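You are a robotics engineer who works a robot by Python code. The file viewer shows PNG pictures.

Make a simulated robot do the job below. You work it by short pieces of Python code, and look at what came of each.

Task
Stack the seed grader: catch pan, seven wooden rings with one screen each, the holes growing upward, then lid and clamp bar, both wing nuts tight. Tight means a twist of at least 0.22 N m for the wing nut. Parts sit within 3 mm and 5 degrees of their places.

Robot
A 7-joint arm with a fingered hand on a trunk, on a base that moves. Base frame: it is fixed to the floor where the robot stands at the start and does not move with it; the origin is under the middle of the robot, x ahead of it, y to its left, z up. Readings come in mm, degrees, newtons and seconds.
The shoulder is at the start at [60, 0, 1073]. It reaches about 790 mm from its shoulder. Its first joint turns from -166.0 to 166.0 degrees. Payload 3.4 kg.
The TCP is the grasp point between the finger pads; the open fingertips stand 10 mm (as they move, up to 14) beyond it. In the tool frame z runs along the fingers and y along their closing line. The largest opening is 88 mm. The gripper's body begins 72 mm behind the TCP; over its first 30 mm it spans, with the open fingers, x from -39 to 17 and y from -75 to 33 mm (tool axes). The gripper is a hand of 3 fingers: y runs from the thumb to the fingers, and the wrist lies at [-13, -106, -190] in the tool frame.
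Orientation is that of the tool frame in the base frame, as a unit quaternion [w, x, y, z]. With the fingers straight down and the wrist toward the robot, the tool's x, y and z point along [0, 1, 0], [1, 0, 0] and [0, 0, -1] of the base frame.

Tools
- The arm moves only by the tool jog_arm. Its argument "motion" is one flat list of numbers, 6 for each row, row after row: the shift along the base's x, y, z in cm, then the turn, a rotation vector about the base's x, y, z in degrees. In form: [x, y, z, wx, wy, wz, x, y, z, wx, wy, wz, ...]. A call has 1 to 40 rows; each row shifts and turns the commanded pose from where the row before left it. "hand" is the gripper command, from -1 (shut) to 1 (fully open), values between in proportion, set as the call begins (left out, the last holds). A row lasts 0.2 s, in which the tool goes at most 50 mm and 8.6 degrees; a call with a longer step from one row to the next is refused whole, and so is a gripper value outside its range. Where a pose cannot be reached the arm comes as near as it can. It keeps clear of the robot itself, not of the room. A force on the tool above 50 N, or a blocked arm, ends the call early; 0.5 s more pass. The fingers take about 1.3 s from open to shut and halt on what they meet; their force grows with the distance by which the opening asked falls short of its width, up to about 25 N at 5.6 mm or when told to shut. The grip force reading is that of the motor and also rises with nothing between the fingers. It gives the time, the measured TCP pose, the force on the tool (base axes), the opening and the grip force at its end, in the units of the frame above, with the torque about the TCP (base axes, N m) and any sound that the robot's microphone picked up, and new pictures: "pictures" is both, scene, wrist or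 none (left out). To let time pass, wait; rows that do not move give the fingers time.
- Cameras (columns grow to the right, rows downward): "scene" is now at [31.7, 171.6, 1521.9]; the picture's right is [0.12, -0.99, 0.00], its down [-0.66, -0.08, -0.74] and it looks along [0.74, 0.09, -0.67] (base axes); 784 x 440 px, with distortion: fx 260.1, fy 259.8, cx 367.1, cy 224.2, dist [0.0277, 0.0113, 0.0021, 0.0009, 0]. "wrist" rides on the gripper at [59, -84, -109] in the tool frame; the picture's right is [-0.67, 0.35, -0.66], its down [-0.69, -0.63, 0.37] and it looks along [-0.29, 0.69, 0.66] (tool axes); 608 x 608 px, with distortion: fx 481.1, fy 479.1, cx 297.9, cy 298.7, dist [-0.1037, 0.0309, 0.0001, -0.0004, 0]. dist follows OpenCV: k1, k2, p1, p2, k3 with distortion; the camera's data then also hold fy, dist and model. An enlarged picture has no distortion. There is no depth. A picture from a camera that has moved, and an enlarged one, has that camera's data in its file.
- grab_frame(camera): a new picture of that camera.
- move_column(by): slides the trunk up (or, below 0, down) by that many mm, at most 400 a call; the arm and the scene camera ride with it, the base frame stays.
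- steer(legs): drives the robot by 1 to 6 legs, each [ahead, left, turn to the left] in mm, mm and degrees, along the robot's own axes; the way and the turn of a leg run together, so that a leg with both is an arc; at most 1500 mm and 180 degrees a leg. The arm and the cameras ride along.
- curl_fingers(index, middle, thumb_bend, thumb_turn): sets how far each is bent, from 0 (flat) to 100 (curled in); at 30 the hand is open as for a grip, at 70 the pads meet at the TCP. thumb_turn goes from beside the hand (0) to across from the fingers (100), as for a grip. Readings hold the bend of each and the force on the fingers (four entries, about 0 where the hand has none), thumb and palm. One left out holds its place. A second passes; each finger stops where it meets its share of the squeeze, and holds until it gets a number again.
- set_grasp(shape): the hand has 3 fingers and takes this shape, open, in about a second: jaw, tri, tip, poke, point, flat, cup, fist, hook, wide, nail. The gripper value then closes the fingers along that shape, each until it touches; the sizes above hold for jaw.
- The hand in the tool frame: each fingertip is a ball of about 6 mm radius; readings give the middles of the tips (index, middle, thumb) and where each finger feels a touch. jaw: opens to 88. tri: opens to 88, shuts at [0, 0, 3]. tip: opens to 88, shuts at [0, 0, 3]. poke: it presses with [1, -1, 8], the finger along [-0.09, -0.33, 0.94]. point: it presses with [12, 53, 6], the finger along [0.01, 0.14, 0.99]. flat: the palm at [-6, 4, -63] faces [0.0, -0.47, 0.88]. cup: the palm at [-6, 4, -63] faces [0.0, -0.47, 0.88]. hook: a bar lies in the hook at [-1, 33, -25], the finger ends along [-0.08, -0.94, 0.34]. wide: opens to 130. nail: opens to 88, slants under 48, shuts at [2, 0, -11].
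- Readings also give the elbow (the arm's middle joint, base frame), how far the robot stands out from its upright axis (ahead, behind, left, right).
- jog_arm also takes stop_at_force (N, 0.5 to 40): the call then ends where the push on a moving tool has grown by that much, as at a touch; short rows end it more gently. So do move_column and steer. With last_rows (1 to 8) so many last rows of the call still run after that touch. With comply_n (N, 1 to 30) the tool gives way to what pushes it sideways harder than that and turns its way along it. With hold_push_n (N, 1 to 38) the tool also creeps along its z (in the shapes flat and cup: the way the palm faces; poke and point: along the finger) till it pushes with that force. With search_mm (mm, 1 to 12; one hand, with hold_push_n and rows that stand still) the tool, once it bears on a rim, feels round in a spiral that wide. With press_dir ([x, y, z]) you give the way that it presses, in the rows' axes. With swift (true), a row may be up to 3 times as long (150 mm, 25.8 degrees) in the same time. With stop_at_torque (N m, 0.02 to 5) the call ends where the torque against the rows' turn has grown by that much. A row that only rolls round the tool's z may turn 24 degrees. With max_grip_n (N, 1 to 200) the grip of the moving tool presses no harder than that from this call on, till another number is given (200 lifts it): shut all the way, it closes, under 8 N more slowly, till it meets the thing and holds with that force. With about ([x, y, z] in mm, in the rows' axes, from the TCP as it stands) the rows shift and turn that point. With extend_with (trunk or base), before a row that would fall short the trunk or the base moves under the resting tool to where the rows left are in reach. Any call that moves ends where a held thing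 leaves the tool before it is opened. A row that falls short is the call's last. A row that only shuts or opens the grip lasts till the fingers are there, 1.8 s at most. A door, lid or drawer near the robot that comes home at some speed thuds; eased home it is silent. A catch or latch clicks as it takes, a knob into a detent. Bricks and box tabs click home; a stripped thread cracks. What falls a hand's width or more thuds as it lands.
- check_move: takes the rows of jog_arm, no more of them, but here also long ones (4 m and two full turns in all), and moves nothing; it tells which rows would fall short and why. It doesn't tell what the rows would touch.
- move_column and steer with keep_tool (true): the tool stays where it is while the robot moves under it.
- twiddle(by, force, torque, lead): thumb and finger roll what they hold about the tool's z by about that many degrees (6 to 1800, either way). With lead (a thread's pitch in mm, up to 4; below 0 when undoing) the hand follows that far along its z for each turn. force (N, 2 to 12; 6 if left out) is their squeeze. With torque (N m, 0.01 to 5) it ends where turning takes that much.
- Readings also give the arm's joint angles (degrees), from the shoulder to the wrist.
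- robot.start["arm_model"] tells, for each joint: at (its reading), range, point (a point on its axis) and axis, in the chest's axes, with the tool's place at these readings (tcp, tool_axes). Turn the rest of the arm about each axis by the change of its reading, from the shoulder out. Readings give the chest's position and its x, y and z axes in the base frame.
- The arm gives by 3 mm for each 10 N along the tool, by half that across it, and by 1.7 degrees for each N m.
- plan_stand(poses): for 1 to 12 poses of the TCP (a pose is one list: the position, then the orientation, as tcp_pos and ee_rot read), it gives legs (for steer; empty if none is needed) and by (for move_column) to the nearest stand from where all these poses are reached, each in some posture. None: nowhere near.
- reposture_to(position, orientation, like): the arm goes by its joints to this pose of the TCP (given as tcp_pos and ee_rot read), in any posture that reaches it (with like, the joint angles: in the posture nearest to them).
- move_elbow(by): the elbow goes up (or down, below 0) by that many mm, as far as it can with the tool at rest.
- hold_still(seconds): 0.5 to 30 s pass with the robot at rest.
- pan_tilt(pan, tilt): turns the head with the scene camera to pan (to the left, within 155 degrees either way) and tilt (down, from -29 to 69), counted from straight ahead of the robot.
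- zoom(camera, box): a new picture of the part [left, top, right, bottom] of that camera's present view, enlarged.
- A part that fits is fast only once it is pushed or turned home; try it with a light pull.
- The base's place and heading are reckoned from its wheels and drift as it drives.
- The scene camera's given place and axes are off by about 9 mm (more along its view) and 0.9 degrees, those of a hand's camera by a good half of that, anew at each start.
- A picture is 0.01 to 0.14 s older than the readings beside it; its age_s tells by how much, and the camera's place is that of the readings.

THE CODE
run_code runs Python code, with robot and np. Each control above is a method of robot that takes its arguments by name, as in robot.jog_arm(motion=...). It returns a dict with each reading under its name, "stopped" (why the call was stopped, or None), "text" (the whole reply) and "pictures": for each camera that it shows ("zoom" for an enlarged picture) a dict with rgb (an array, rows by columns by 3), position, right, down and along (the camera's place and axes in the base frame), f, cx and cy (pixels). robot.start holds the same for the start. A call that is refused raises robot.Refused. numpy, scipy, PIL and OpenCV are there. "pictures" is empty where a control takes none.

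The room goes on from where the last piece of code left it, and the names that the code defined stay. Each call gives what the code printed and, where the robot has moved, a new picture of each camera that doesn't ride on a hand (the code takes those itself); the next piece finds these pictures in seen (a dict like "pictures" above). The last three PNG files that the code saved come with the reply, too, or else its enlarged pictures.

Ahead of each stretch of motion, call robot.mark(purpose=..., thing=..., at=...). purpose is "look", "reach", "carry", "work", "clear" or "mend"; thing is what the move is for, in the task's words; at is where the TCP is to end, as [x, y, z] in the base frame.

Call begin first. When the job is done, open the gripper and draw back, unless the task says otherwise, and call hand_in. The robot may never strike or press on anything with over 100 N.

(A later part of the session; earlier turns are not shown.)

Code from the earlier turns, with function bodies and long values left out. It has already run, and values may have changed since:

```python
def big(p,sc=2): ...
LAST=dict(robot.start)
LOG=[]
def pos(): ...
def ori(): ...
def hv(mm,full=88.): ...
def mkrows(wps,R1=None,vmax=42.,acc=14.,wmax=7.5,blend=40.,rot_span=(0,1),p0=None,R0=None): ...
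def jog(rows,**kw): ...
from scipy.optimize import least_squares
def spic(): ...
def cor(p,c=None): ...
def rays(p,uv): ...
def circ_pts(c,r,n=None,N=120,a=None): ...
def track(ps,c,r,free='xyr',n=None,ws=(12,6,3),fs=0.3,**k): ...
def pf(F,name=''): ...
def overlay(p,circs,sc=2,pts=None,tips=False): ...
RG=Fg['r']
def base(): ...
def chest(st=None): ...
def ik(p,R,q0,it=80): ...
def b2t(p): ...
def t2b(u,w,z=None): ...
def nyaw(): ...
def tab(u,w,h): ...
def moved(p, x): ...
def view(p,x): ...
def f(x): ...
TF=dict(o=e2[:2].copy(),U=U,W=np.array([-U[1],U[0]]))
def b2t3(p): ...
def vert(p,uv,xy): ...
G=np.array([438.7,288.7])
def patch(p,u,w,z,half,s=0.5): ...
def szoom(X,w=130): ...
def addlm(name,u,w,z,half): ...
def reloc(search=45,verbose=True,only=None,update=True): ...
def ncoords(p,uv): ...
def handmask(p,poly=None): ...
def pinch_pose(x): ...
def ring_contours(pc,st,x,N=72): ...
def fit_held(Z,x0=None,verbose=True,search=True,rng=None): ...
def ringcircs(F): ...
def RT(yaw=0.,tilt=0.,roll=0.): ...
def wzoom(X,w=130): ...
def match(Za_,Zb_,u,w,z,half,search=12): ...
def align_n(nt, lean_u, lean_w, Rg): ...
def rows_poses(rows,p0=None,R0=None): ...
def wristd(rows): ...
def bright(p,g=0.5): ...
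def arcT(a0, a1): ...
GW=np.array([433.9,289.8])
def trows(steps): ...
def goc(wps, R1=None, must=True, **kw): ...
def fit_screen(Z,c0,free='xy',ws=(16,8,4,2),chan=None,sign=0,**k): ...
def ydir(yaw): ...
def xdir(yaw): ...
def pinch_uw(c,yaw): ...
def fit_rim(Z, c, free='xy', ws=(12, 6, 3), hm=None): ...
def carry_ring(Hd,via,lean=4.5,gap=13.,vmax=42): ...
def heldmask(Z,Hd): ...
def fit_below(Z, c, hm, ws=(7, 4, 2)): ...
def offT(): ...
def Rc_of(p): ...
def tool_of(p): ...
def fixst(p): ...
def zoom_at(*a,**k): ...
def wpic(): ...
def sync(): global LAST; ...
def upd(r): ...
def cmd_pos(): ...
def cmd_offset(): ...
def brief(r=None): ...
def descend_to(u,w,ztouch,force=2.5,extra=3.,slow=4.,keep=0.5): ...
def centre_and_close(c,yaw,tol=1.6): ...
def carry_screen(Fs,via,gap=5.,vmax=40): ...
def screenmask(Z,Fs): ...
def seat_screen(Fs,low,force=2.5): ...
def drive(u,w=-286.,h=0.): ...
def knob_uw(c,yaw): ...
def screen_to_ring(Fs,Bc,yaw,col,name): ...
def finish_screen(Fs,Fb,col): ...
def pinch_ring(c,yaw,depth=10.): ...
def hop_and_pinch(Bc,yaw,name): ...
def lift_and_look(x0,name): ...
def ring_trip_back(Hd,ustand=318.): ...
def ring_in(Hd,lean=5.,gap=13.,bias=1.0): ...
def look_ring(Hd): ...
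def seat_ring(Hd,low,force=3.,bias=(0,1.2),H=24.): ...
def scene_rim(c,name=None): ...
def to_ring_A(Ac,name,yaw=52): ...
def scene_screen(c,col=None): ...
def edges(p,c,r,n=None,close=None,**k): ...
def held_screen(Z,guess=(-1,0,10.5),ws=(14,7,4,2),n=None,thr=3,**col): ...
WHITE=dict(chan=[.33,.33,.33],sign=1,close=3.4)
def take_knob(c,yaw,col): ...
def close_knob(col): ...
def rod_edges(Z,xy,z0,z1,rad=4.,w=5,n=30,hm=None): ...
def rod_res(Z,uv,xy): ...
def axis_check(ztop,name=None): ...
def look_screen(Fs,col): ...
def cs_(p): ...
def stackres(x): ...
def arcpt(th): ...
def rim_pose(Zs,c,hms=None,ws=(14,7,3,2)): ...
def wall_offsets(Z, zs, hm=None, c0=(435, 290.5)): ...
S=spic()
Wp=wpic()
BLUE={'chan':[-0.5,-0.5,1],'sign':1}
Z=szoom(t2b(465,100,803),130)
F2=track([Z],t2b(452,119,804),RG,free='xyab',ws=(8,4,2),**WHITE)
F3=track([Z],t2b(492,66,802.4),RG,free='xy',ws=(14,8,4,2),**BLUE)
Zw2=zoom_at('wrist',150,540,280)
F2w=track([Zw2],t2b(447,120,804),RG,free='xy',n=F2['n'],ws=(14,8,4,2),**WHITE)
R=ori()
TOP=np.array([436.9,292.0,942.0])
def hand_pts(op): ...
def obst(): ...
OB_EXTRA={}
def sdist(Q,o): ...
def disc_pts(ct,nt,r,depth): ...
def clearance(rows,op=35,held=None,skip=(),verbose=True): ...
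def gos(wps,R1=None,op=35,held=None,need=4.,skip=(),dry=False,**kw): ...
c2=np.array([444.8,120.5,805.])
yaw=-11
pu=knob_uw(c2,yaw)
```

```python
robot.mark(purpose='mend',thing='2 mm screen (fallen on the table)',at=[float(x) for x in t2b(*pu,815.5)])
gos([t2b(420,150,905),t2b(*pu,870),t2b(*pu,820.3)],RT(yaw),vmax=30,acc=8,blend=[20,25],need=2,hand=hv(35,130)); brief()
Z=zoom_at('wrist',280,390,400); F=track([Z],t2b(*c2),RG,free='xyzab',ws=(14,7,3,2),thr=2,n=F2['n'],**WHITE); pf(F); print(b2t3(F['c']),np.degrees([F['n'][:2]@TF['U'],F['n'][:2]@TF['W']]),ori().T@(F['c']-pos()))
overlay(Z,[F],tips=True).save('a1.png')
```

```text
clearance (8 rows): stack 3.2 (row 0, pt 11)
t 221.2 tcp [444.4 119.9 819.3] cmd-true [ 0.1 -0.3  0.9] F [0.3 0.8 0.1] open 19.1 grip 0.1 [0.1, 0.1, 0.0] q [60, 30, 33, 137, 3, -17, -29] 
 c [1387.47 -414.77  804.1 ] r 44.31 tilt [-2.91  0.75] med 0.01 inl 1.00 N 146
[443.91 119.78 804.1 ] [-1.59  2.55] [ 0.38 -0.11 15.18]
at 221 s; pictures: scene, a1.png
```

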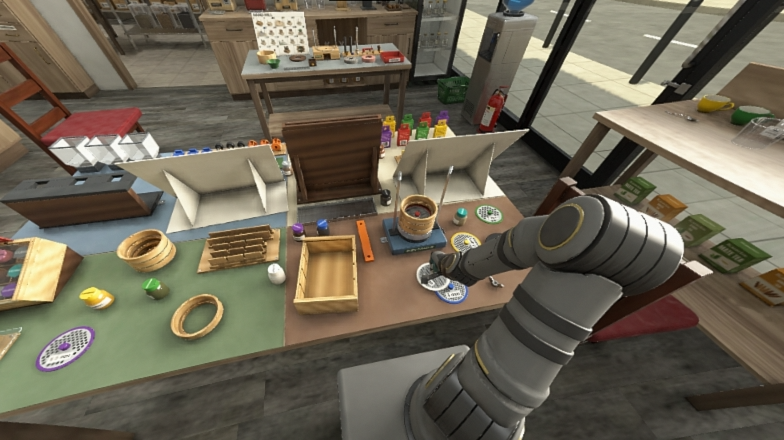

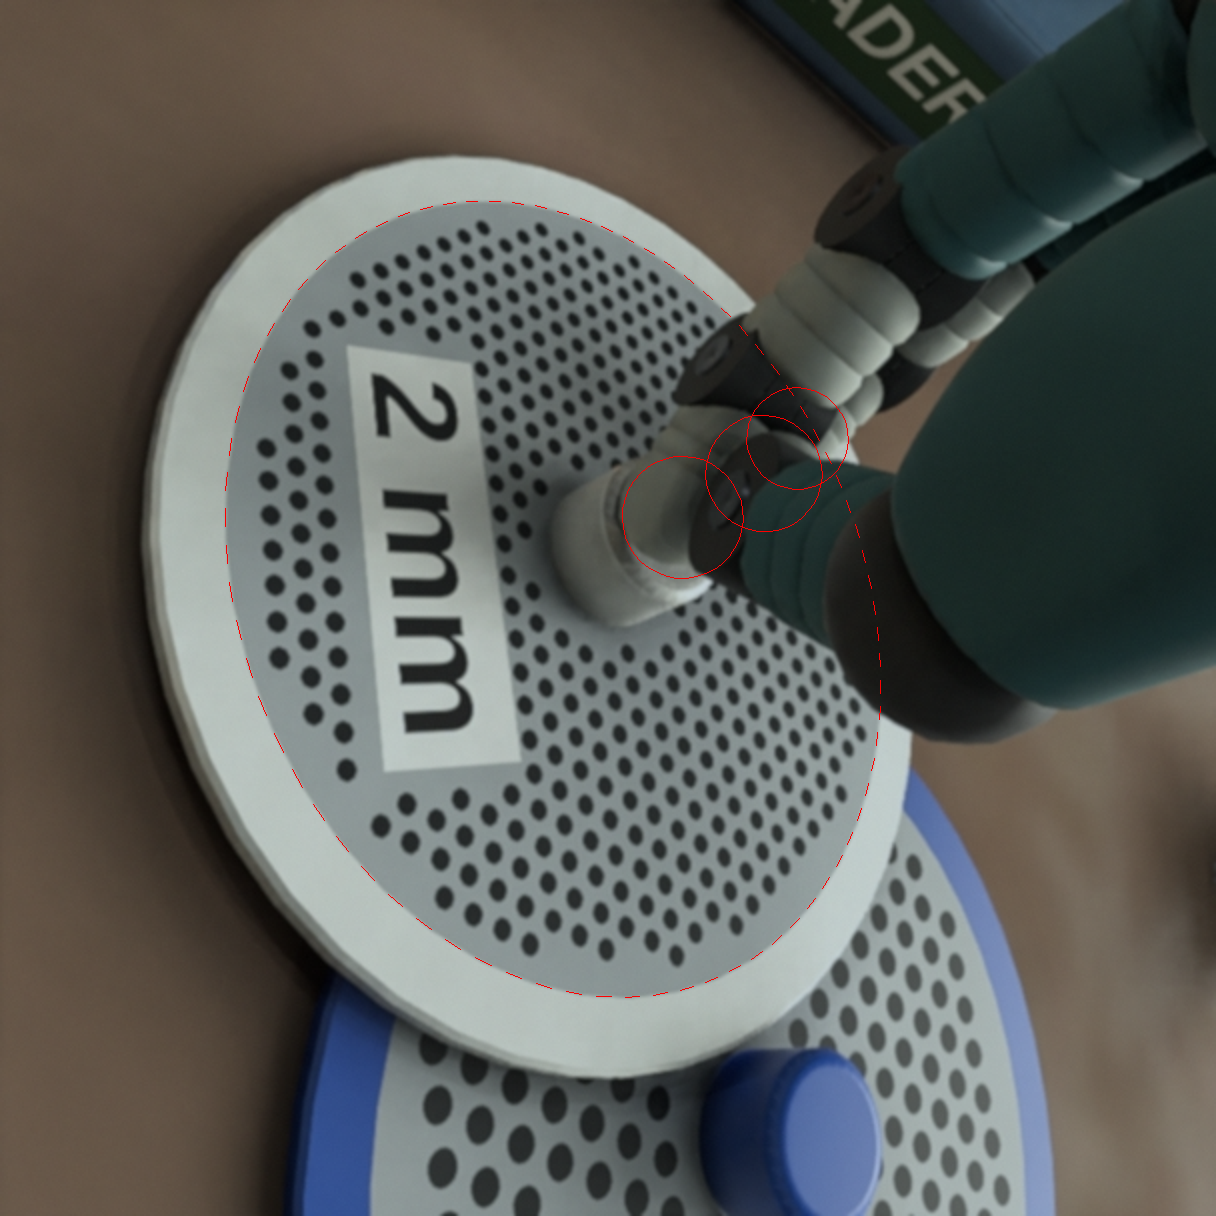

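```python
print(LAST['text'])
Z=wpic(); print(Z['st'].get('fingertips'),Z['st'].get('grip_width'), Z['st'].get('bend'))
for l in LOG[-14:]: print(l['time_s'],l['grip_width'],l['shape'] if 'shape' in l else None,l['bend'] if 'bend' in l else None)
big(Z,2).save('a1.png')
```

```text
time_s: 221.2
tcp_pos: [1387.1, -414.2, 818.2]
ee_rot: [0.0, -0.28, 0.96, -0.002]
contact_force: [-0.3, 0.8, 0.1]
torque: [-0.02, -0.01, 0.02]
grip_width: 19.1
grasp_force: 0.1
shape: wide
bend: [76.0, 54.0, 82.0, 100.0]
finger forces: [0.1, 0.1, 0.0, 0.1, 0.0, 0.0]
fingertips: [[4.0, -4.5, -3.6], [-9.1, 22.7, 3.2], [-0.8, 5.0, -6.5]]
joint angles: [59.8, 30.4, 32.9, 136.7, 3.1, -17.0, -28.6]
elbow: [1556.4, -599.8, 1287.7]
joints allow a turn about the tool's z of: [350.0, -210.0]
trunk travel left (down, up): [-549.0, 41.0]
robot x, y, heading: [1570.4, -799.7, 132.4]
stands out: [459.0, 276.0, 269.0, 268.0]
chest position: [1569.5, -799.6, 1075.8]
chest axes: [[-0.677, 0.736, 0.0004], [-0.736, -0.677, -0.0001], [0.0001, -0.0004, 1.0]]
head pan, tilt: [-9.9, 47.9]
[[4.0, -4.5, -3.6], [-9.1, 22.7, 3.2], [-0.8, 5.0, -6.5]] 19.1 [76.0, 54.0, 82.0, 100.0]
181.4 0.3 wide [70.0, 70.0, 70.0, 100.0]
188.0 27.5 wide [57.0, 56.0, 57.0, 100.0]
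189.8 0.0 wide [67.0, 70.0, 70.0, 100.0]
191.4 0.0 wide [68.0, 70.0, 70.0, 100.0]
196.7 0.0 wide [68.0, 70.0, 70.0, 100.0]
199.7 0.0 wide [68.0, 70.0, 70.0, 100.0]
204.3 35.2 wide [54.0, 54.0, 53.0, 100.0]
207.0 35.6 wide [54.0, 54.0, 53.0, 100.0]
208.9 8.5 wide [69.0, 70.0, 62.0, 100.0]
209.8 7.3 wide [70.0, 70.0, 62.0, 100.0]
212.7 0.0 wide [74.0, 74.0, 74.0, 100.0]
215.3 0.0 wide [73.0, 75.0, 75.0, 100.0]
219.3 0.0 wide [74.0, 75.0, 76.0, 100.0]
221.2 19.1 wide [76.0, 54.0, 82.0, 100.0]
at 223 s; pictures: a1.png
```

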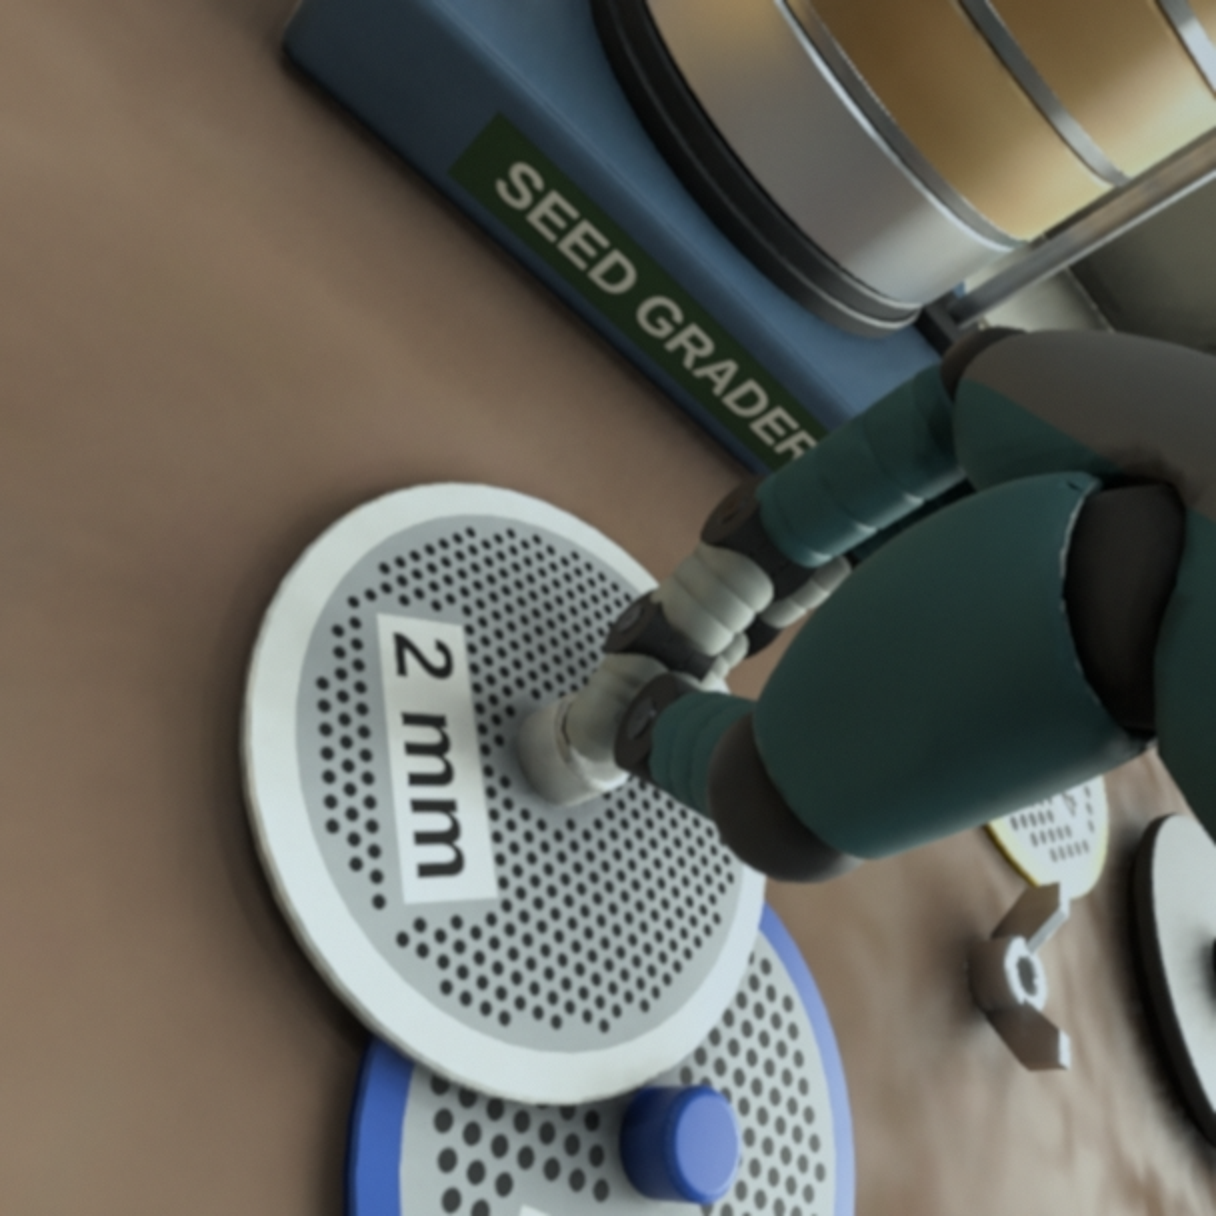

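```python
robot.mark(purpose='mend',thing='crossed fingers, over the 2 mm screen',at=[float(x) for x in pos()+[0,0,10]])
jog(trows([(0,0,5),(0,0,5)])); brief(); print(LAST['bend'],LAST['fingertips'])
if LAST['bend'][0]>62:
    upd(robot.curl_fingers(index=52,thumb_bend=96)); brief(); print(LAST['bend'],LAST['fingertips'])
Z=wpic(); big(Z,1).save('a1.png')
```

```text
t 224.2 tcp [445.7 121.8 828.2] cmd-true [-1.2 -2.2  2. ] F [0.3 0.1 0.7] open 19.1 grip 0.0 [0.0, 0.0, 0.0] q [61, 28, 34, 137, 3, -15, -28] 
[76.0, 54.0, 82.0, 100.0] [[4.0, -4.5, -3.6], [-9.1, 22.7, 3.2], [-0.8, 5.0, -6.5]]
t 225.6 tcp [445.7 121.8 828.1] cmd-true [-1.2 -2.2  2. ] F [-0.1 -0.1  0.8] open 1.0 grip 0.1 [0.0, 0.1, 0.0] q [61, 28, 34, 137, 3, -15, -28] 
   >> mean force: [0.02, 0.23, 0.01]
[73.0, 54.0, 83.0, 100.0] [[4.5, 0.9, -0.1], [-9.1, 22.7, 3.2], [-1.4, 15.2, -9.0]]
at 226 s; pictures: scene, a1.png
```

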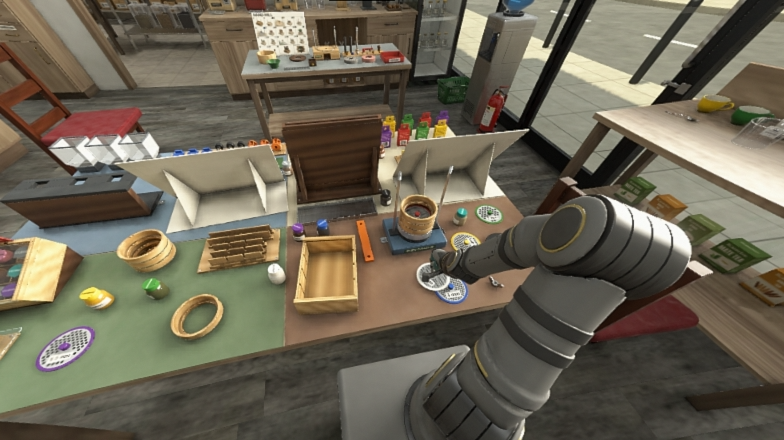

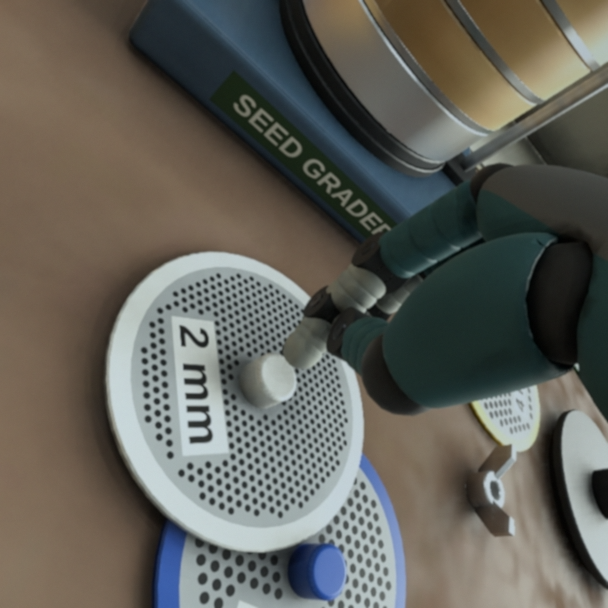

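```python
Z=zoom_at('wrist',350,320,200); big(bright(Z,.6),2).save('a1.png')
Z=szoom(pos()+[0,0,10],60); big(bright(Z,.7),2).save('a2.png')
print(LAST['text'])
```

```text
time_s: 225.6
tcp_pos: [1387.9, -413.6, 828.8]
ee_rot: [0.0, -0.28, 0.96, -0.002]
contact_force: [0.0, -0.1, 0.8]
mean force: [0.02, 0.23, 0.01]
torque: [-0.02, -0.01, -0.01]
grip_width: 1.0
grasp_force: 0.1
shape: fingers
bend: [73.0, 54.0, 83.0, 100.0]
finger forces: [0.0, 0.1, 0.0, 0.1, 0.0, 0.0]
fingertips: [[4.5, 0.9, -0.1], [-9.1, 22.7, 3.2], [-1.4, 15.2, -9.0]]
joint angles: [60.8, 28.3, 34.1, 137.0, 2.9, -15.3, -27.7]
elbow: [1557.7, -606.0, 1294.0]
trunk travel left (down, up): [-549.0, 41.0]
robot x, y, heading: [1570.4, -799.7, 132.4]
stands out: [460.0, 276.0, 269.0, 268.0]
chest position: [1569.5, -799.7, 1075.8]
chest axes: [[-0.677, 0.736, 0.0004], [-0.736, -0.677, -0.0002], [0.0001, -0.0004, 1.0]]
head pan, tilt: [-9.9, 47.9]
at 226 s; pictures: a1.png, a2.png
```

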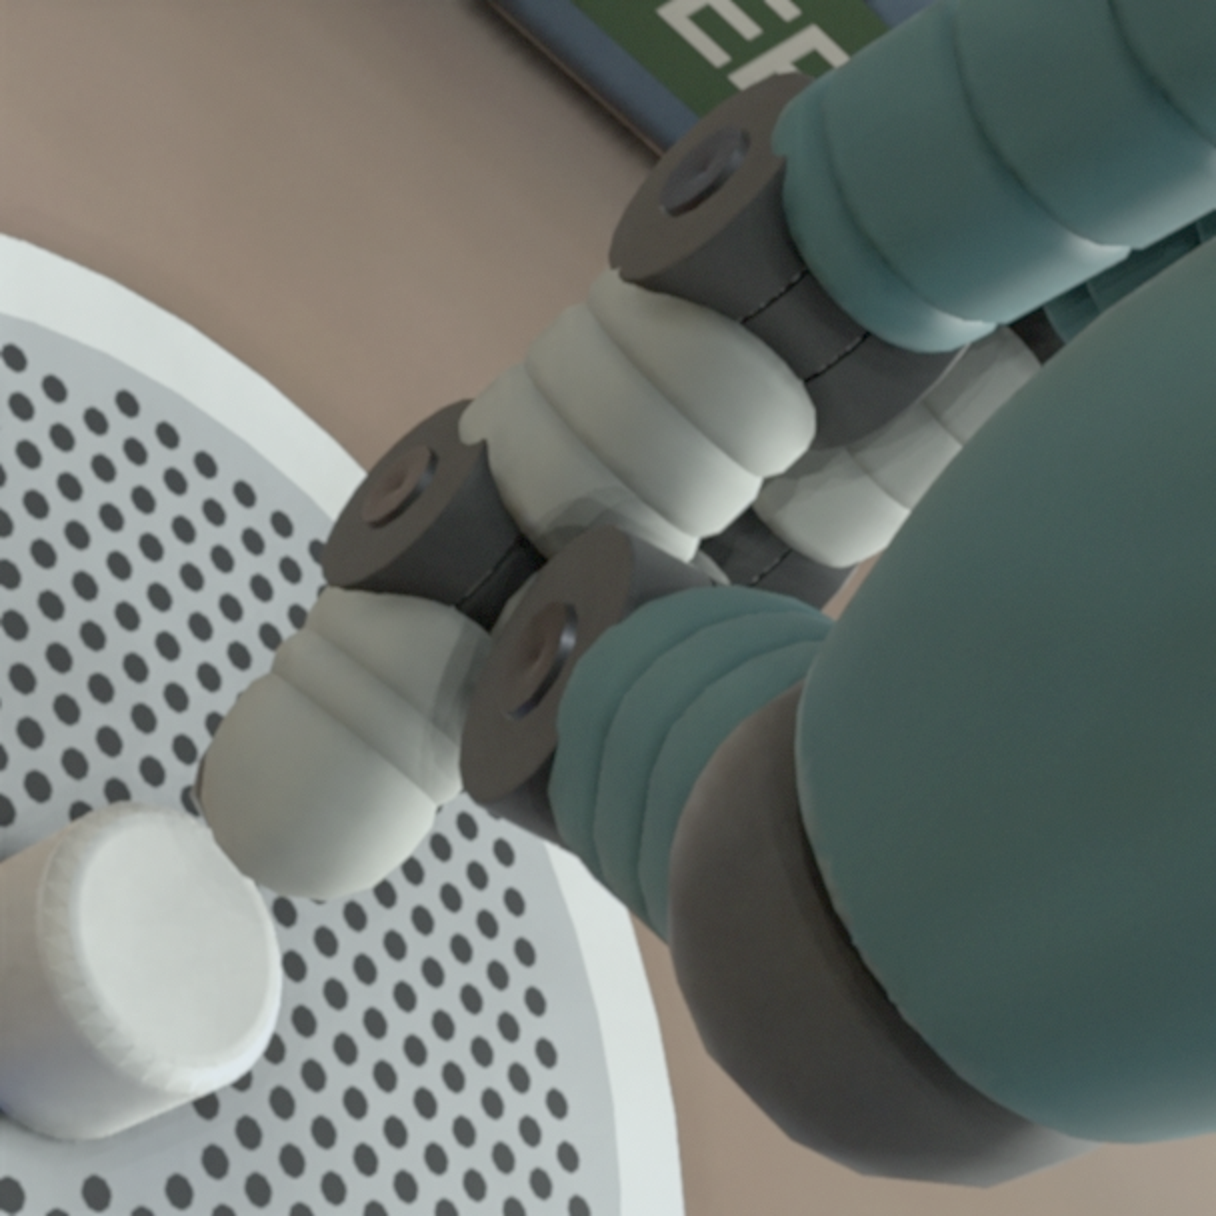

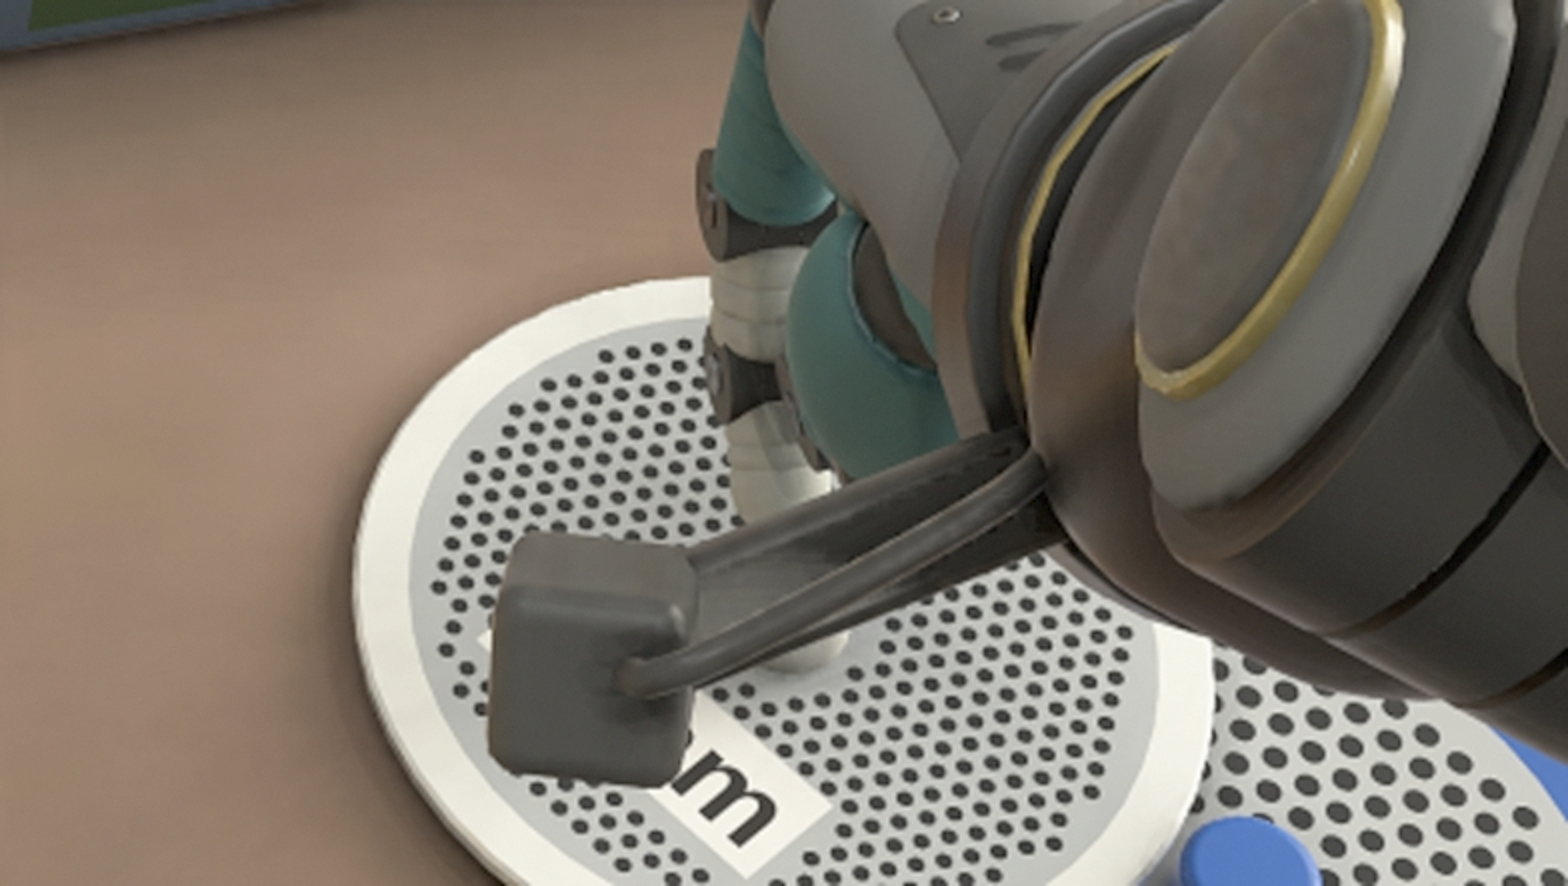

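```python
Z=zoom_at('wrist',350,320,200); pc=cor(Z); R=ori(); P=pos()
def on_tool_x(u,v,x):
    o,d=rays(pc,np.array([[u/2,v/2]])); o=R.T@(np.ravel(o)[:3]-P); d=R.T@d[0]; t=(x-o[0])/d[0]; return o+t*d
for n,(u,v),xs in (('index PIP',(706,172),(12,14,16)),('index DIP',(400,487),(11,12,14)),('thumb DIP',(543,660),(5,6,8)),('index tip',(315,775),(4.5,))):
    print(n,[on_tool_x(u,v,x).round(1) for x in xs])
overlay(bright(Z,.6),[],tips=True).save('a1.png')
for l in LOG[-9:]: print(l['time_s'],l['grip_width'],l['bend'],l['fingertips'],l['grasp_force'])
```

```text
index PIP [array([ 12. ,  31.9, -21.9]), array([ 14. ,  26.6, -25.4]), array([ 16. ,  21.3, -28.8])]
index DIP [array([11. , 16.8, -4.9]), array([12. , 14.5, -7. ]), array([ 14. ,   9.9, -11.2])]
thumb DIP [array([  5. ,   4.5, -15.1]), array([  6. ,   2.7, -16.7]), array([  8. ,  -0.8, -20. ])]
index tip [array([4.5, 4.2, 1.6])]
207.0 35.6 [54.0, 54.0, 53.0, 100.0] [[4.8, 22.4, 4.0], [-9.1, 23.6, 2.5], [0.1, -24.3, 2.0]] 0.0
208.9 8.5 [69.0, 70.0, 62.0, 100.0] [[5.8, 7.4, 4.1], [-10.6, 6.2, 3.0], [0.0, -17.2, 2.7]] 13.8
209.8 7.3 [70.0, 70.0, 62.0, 100.0] [[5.8, 5.7, 2.1], [-9.0, 5.8, 1.9], [-0.3, -14.9, 1.8]] 10.4
212.7 0.0 [74.0, 74.0, 74.0, 100.0] [[6.3, -6.2, -1.6], [-9.4, -3.0, 0.2], [-0.1, 3.9, -3.0]] 14.5
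215.3 0.0 [73.0, 75.0, 75.0, 100.0] [[3.2, -7.4, 0.4], [-8.9, -5.6, -0.7], [-1.1, 5.2, -3.5]] 14.1
219.3 0.0 [74.0, 75.0, 76.0, 100.0] [[2.3, -7.7, -0.7], [-8.9, -5.6, -0.7], [-0.4, 6.3, -3.3]] 14.2
221.2 19.1 [76.0, 54.0, 82.0, 100.0] [[4.0, -4.5, -3.6], [-9.1, 22.7, 3.2], [-0.8, 5.0, -6.5]] 0.1
224.2 19.1 [76.0, 54.0, 82.0, 100.0] [[4.0, -4.5, -3.6], [-9.1, 22.7, 3.2], [-0.8, 5.0, -6.5]] 0.0
225.6 1.0 [73.0, 54.0, 83.0, 100.0] [[4.5, 0.9, -0.1], [-9.1, 22.7, 3.2], [-1.4, 15.2, -9.0]] 0.1
at 226 s; pictures: a1.png
```

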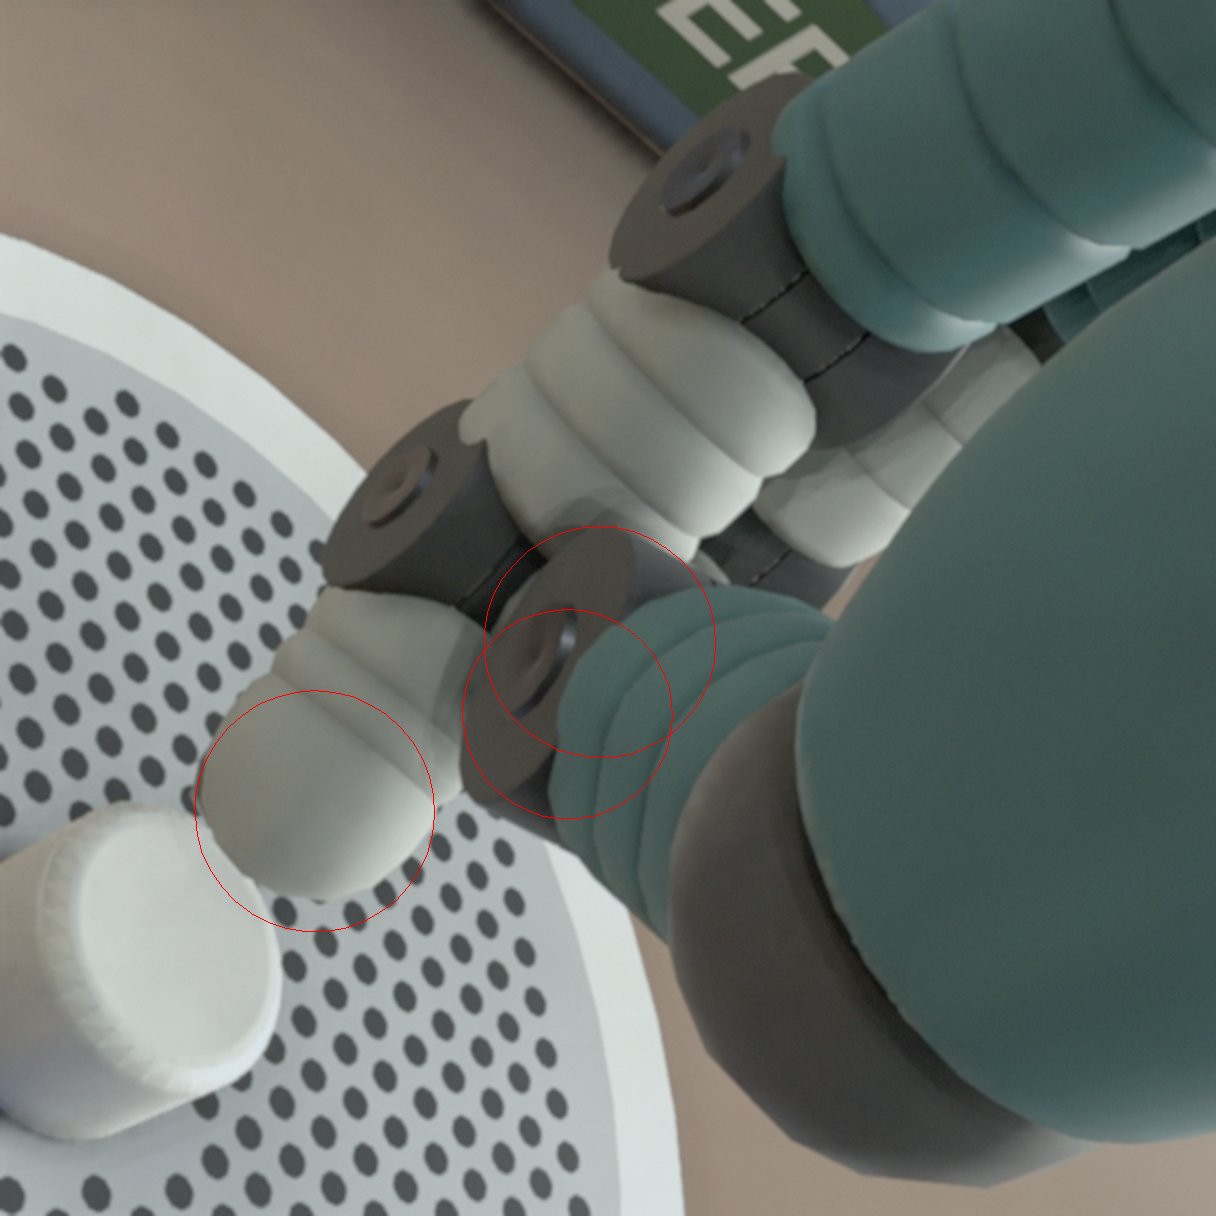

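```python
upd(robot.curl_fingers(index=52)); brief(); print(LAST['bend'],LAST['fingertips'])
if LAST['bend'][0]<60:
    robot.mark(purpose='mend',thing='2 mm screen (fallen on the table)',at=[float(x) for x in t2b(*pu,815.5)])
    c2=np.array([443.9,119.8,804.1]); pu=knob_uw(c2,yaw)
    goc([t2b(*pu,821.5)],None,vmax=4,acc=3,pre=3,hand=hv(35,130)); brief(); print(LAST['shape'],LAST['bend'],LAST['fingertips'])
```

```text
t 227.1 tcp [445.7 121.8 828. ] cmd-true [-1.1 -2.1  2.1] F [-0.1 -0.6 -0.1] open 3.3 grip 0.1 [0.1, 0.0, 0.0] q [61, 28, 34, 137, 3, -15, -28] 
   >> mean force: [-0.03, 0.08, 0.01]
[61.0, 54.0, 92.0, 100.0] [[6.1, 17.0, 3.2], [-9.1, 22.7, 3.2], [0.7, 23.5, -13.7]]
at 227 s; pictures: scene
```

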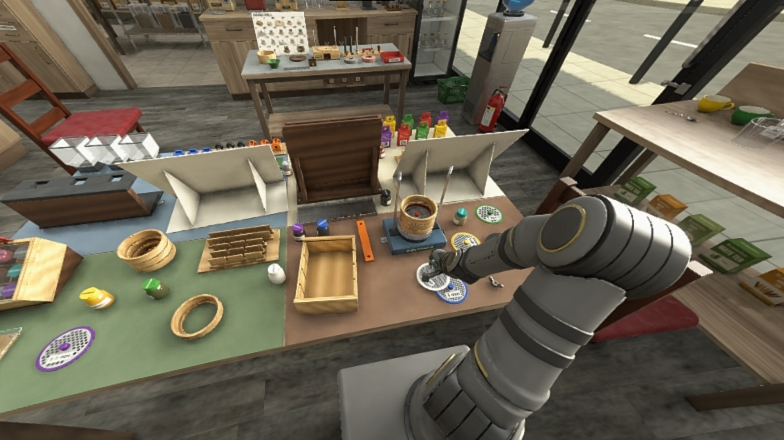

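```python
c2=np.array([443.9,119.8,804.1]); pu=knob_uw(c2,yaw)
robot.mark(purpose='mend',thing='2 mm screen (fallen on the table)',at=[float(x) for x in t2b(*pu,815.5)])
goc([t2b(*pu,826)],None,vmax=2,acc=2,pre=3,hand=hv(35,130)); brief(); print(LAST['shape'],LAST['bend'],LAST['fingertips'])
Z=wpic(); big(Z,1).save('a1.png')
```

```text
t 228.7 tcp [442.9 117.9 826.2] cmd-true [ 0.5  1.  -0.2] F [-0.1  0.1  0.1] open 32.5 grip 0.0 [0.0, 0.0, 0.0] q [61, 29, 34, 138, 3, -16, -28] 
wide [54.0, 54.0, 55.0, 100.0] [[6.0, 24.2, 3.1], [-9.1, 23.3, 3.6], [0.1, -24.6, 3.0]]
at 229 s; pictures: scene, a1.png
```

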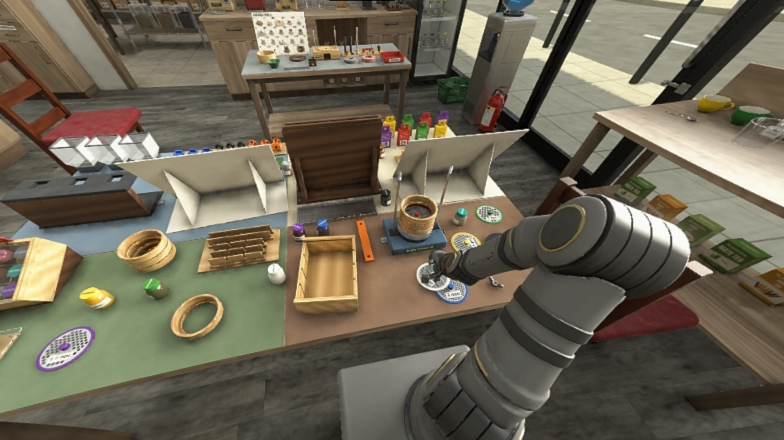

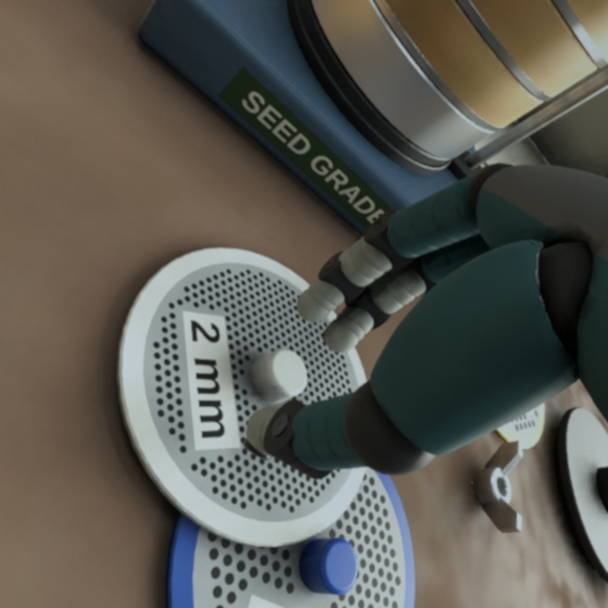

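```python
def take_knob2(c,yaw,col,n=None,free='xy'):
    Z=zoom_at('wrist',280,390,400); F=track([Z],t2b(*c),RG,free=free,n=n,ws=(14,7,3),thr=2,**col); c=b2t3(F['c']); k=ori().T@(F['c']-pos()); print('knob',c,'in tool',k,'N',F['N'],'med %.2f inl %.2f'%(F['med'],F['inl']))
    overlay(Z,[F],tips=True).save('a1.png')
    assert F['N']>60 and F['inl']>0.8
    e=knob_uw(c,yaw)-b2t(pos()); o=offT(); e=e-0.5*o[:2]; d=k[2]-10.3+o[2]+3; fast=max(0.,d-9); nn=int(np.ceil((d-fast)/1.4))
    jog(trows([(e[0]*.6,e[1]*.6,-0.4-fast*0.5),(e[0]*.4,e[1]*.4,-0.6-fast*0.5)]+[(0,0,-1.4)]*max(nn,3)+[(0,0,0.4)]),stop_at_force=2.2,last_rows=1); brief()
    Z=zoom_at('wrist',280,390,400); F=track([Z],F['c'],RG,free=free,n=F['n'],ws=(6,3,2),thr=2,**col); k=ori().T@(F['c']-pos()); print('in tool',k)
    return k
k=take_knob2(c2,yaw,WHITE,n=F['n'],free='xyzab')
if abs(k[0]+0.8)<2.2 and abs(k[1]-1)<3.5 and k[2]<13: Fs=close_knob(WHITE); print(LAST['fingertips'])
```

```text
knob [443.49 119.57 804.4 ] in tool [-0.27  1.81 21.84] N 143 med 0.00 inl 1.00
t 231.2 tcp [442.7 119.5 817.6] cmd-true [ 0.7 -0.5 -0.9] F [ 0.3 -0.4  0.3] open 35.2 grip 0.0 [0.0, 0.0, 0.0] q [59, 31, 32, 137, 3, -18, -28] 
   >> a touch in row 7; it went on from row 10
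in tool [-0.89  1.52 11.83]
t 233.0 tcp [442.7 119.7 817.6] cmd-true [ 0.7 -0.6 -1. ] F [-0.5 -0.1  0.3] open 8.9 grip 10.4 [4.9, 4.3, 8.3] q [59, 31, 32, 137, 3, -18, -28] 
   >> mean force: [-0.04, 0.12, 0.14] / touch: [[3.0, 7.1, 3.1], [-6.5, 7.2, 4.5], [-0.7, -7.7, 1.8]]
screen: tool [-1.3   1.01 11.66] table [444.11 120.43 805.99] lean u,w [-0.75  3.13] med 0.01 inl 1.00 N 142
[[4.7, 9.9, 2.7], [-10.0, 9.6, 4.2], [0.1, -11.1, 2.7]]
at 233 s; pictures: scene, a1.png
```

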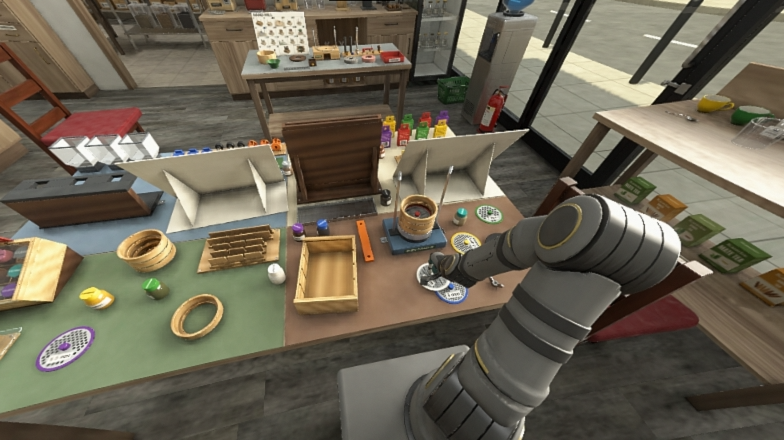

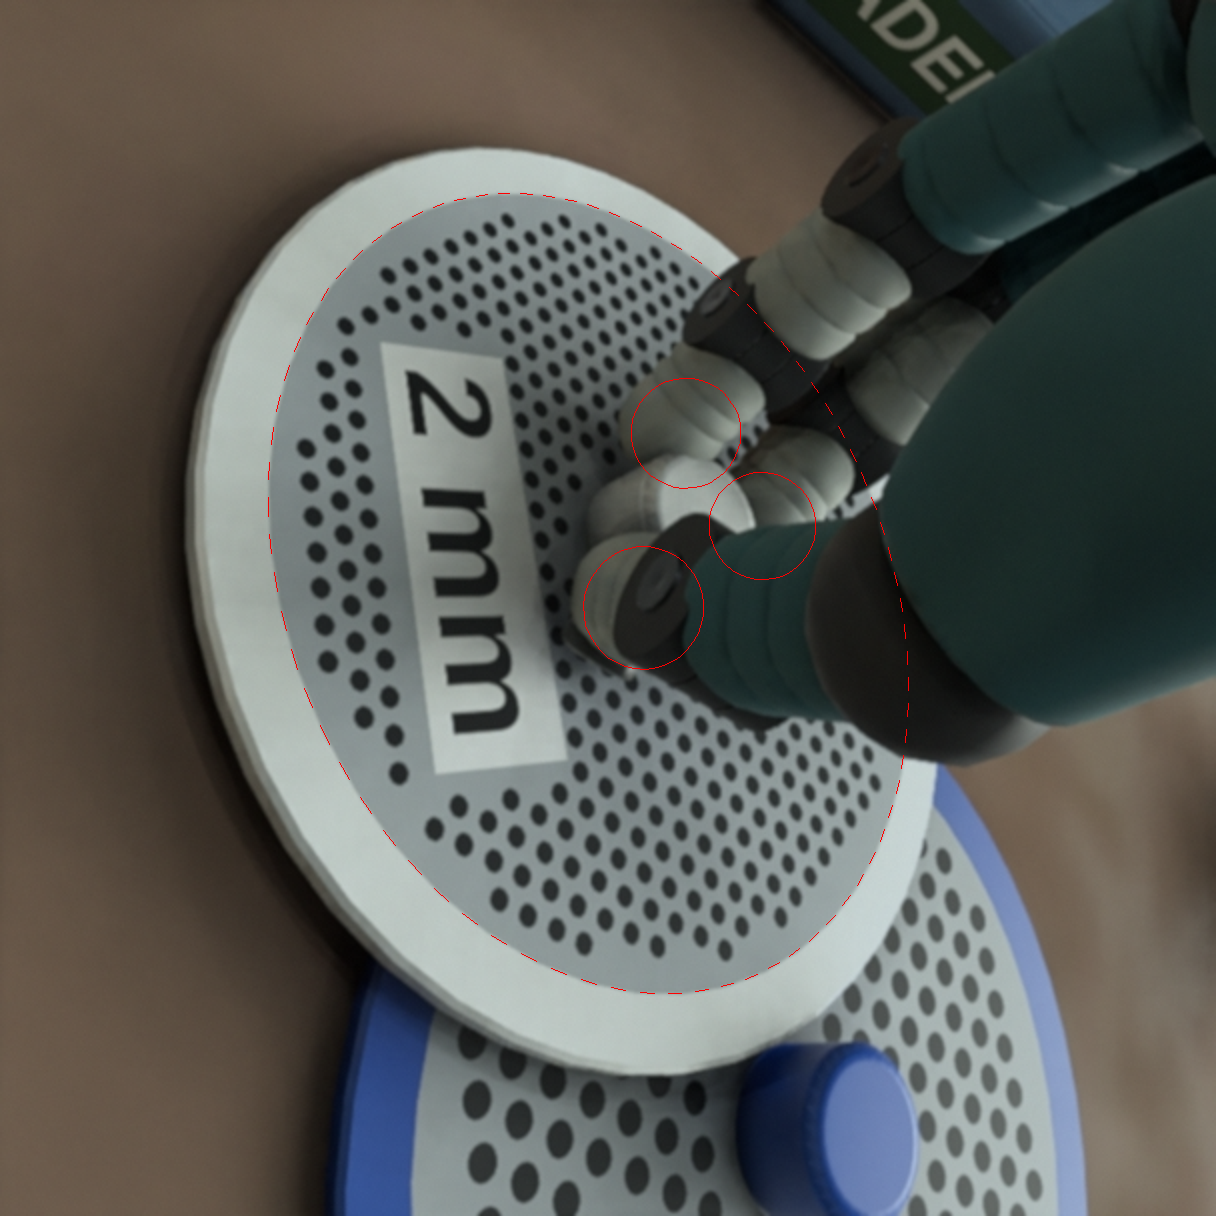

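```python
def carry_screen(Fs,via=None,gap=6.,vmax=38,dry=False,Rg=None,rot_span=(0.08,0.7)):
    R1=align_n(Fs['nt'],0,0,RT() if Rg is None else Rg)
    pre=t2b(TOP[0],TOP[1],TOP[2]+2+gap)-R1@Fs['tool']; tp=b2t3(pre); p=b2t3(pos()); zc=tp[2]+14
    v=via(zc) if via else [(p[0],p[1],p[2]+45),(tp[0],min(p[1]+10,140),zc)]
    wps=[t2b(*x) for x in v]+[t2b(tp[0],tp[1]-4,zc),pre]
    bl=[30]*(len(v)-1)+[36,12]
    return gos(wps,R1,op=12,held=disc_pts(Fs['tool'],Fs['nt'],50.5,2.),need=4.5,vmax=vmax,acc=7,blend=bl,rot_span=rot_span,dry=dry)
robot.mark(purpose='carry',thing='2 mm screen',at=[float(x) for x in t2b(TOP[0],TOP[1],TOP[2]-7)])
carry_screen(Fs); brief()
Fs,Fb=look_screen(Fs,WHITE)
```

```text
clearance (14 rows): stack 6.0 (row 13, pt 79), rodR 16.5 (row 12, pt 61), rodL 22.5 (row 12, pt 43)
t 236.3 tcp [435.9 289.8 961.3] cmd-true [-0.   0.8  0.1] F [ 0.1 -0.4 -0.2] open 7.2 grip 10.2 [5.3, 6.8, 9.2] q [52, 34, 43, 97, -20, 20, -6] 
   >> touch: [[3.0, 6.9, 3.7], [-7.0, 7.6, 4.7], [-1.1, -6.0, 2.8]]
screen: tool [-1.27  1.21 11.61] table [436.91 291.54 949.7 ] lean u,w [ 2.68 -0.47] med 0.01 inl 1.00 N 139
rim [436.82 291.32 942.  ] med 0.12 inl 0.98 N 90
at 236 s; pictures: scene, a1.png
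```

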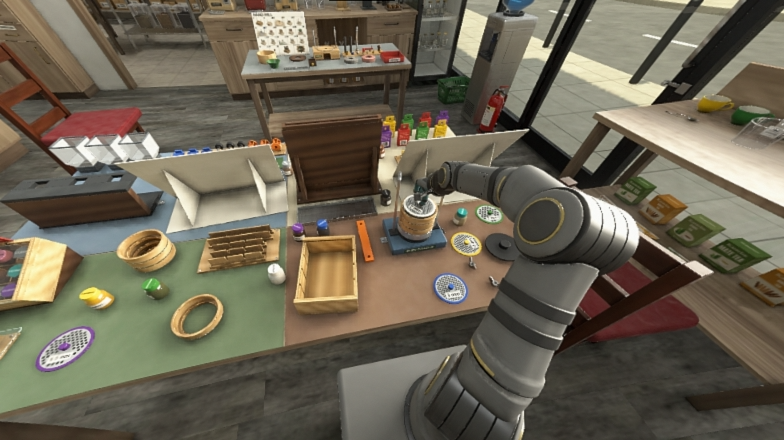

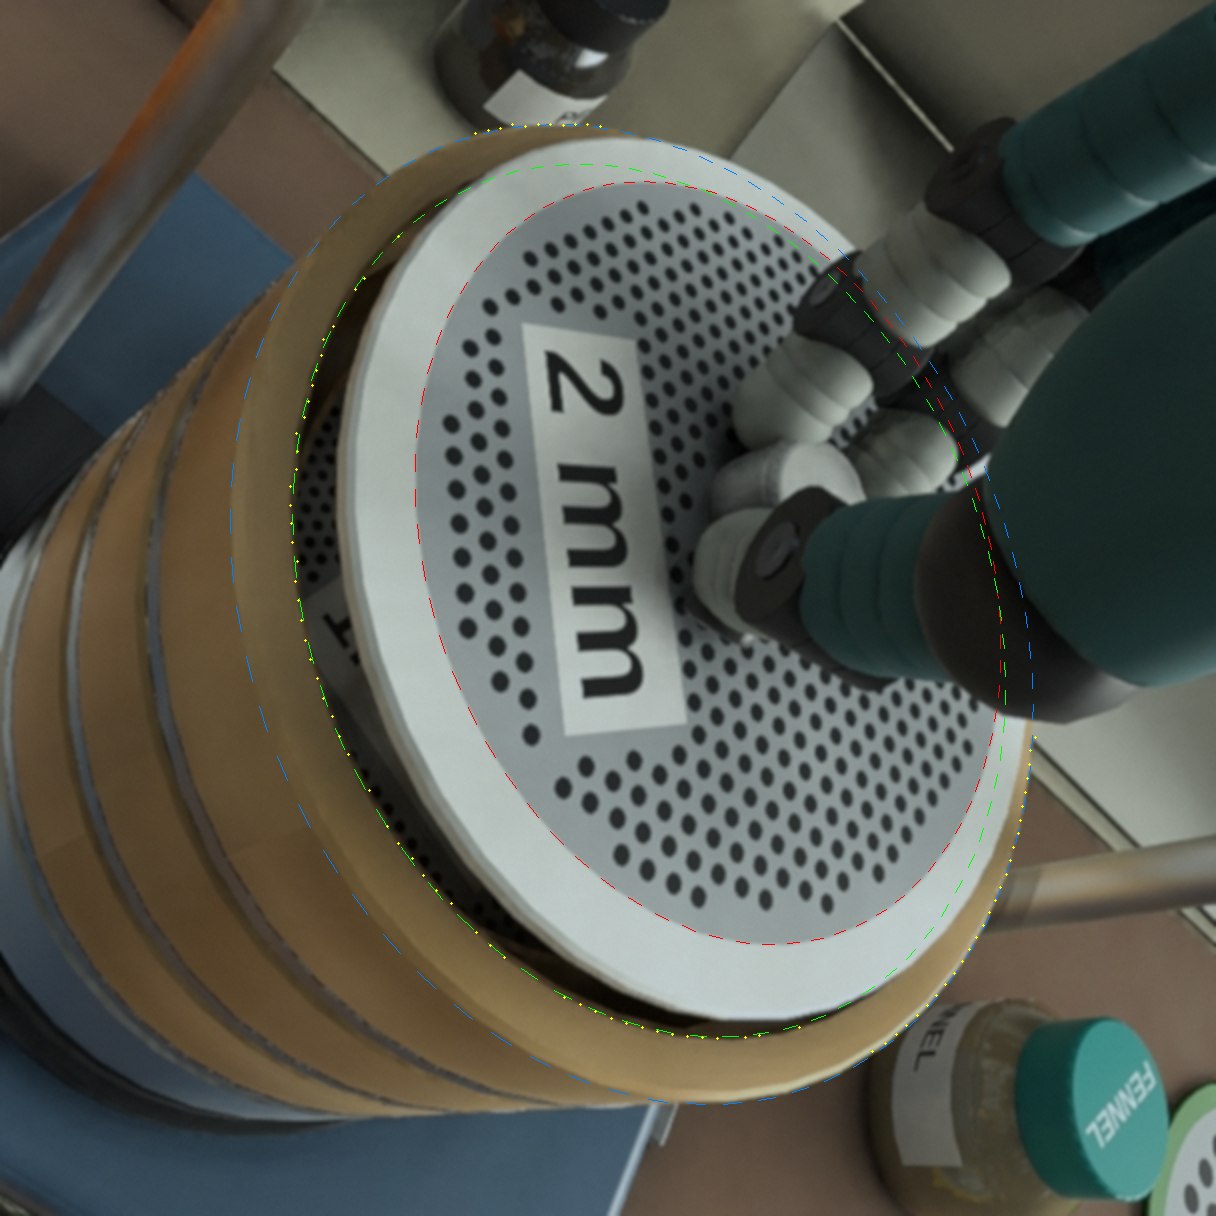

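```python
def rods_fit(Z,z0,z1,hm=None,name=None):
    out=[]
    for s in (-1,1):
        xy=t2b(GW[0]+74.1*s,GW[1]); uv=rod_edges(Z,xy,z0[s>0],z1[s>0],w=8,hm=hm); out.append((xy,uv))
    s=least_squares(lambda x:np.concatenate([rod_res(Z,uv,xy+x[0]*TF['U']+x[1]*TF['W']) for xy,uv in out]),[0.,0.],loss='cauchy',f_scale=0.2)
    print('axis by rods',GW+s.x,'N',[len(uv) for _,uv in out],'med %.2f'%np.median(np.abs(s.fun)))
    return GW+s.x,np.concatenate([uv for _,uv in out])
Z=zoom_at('wrist',303,303,604); hm=screenmask(Z,Fs)
ax,pts=rods_fit(Z,(850,925),(960,985),hm)
Fb2=fit_rim(Z,t2b(*TOP),ws=(6,3,2),hm=hm)
W_=wall_offsets(Z,[870.2,894.1,918.0],hm)
overlay(bright(Z,.7),W_+[Fb2],pts=pts).save('a1.png')
Z2=zoom_at('wrist',130,420,260); W_=wall_offsets(Z2,[870.2,894.1,918.0],screenmask(Z2,Fs)); overlay(bright(Z2,.7),W_).save('a2.png')
Zs=szoom(t2b(*G,900),100); big(Zs,2).save('a3.png')
```

```text
axis by rods [434.34 290.28] N [29, 19] med 0.09
rim [436.78 291.41 942.  ] med 0.12 inl 0.99 N 91
  ring foot z 870 [436.01 291.28] N 64 med 0.07
  ring foot z 894 [435.7  290.97] N 18 med 0.17
  ring foot z 918 [436.52 291.6 ] N 17 med 0.18
  ring foot z 870 [435.11 289.56] N 36 med 0.05
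  ring foot z 894 [435.6  288.03] N 3 med 0.07
  ring foot z 918 [436.43 282.34] N 10 med 0.08
at 236 s; pictures: a1.png, a2.png, a3.png
```

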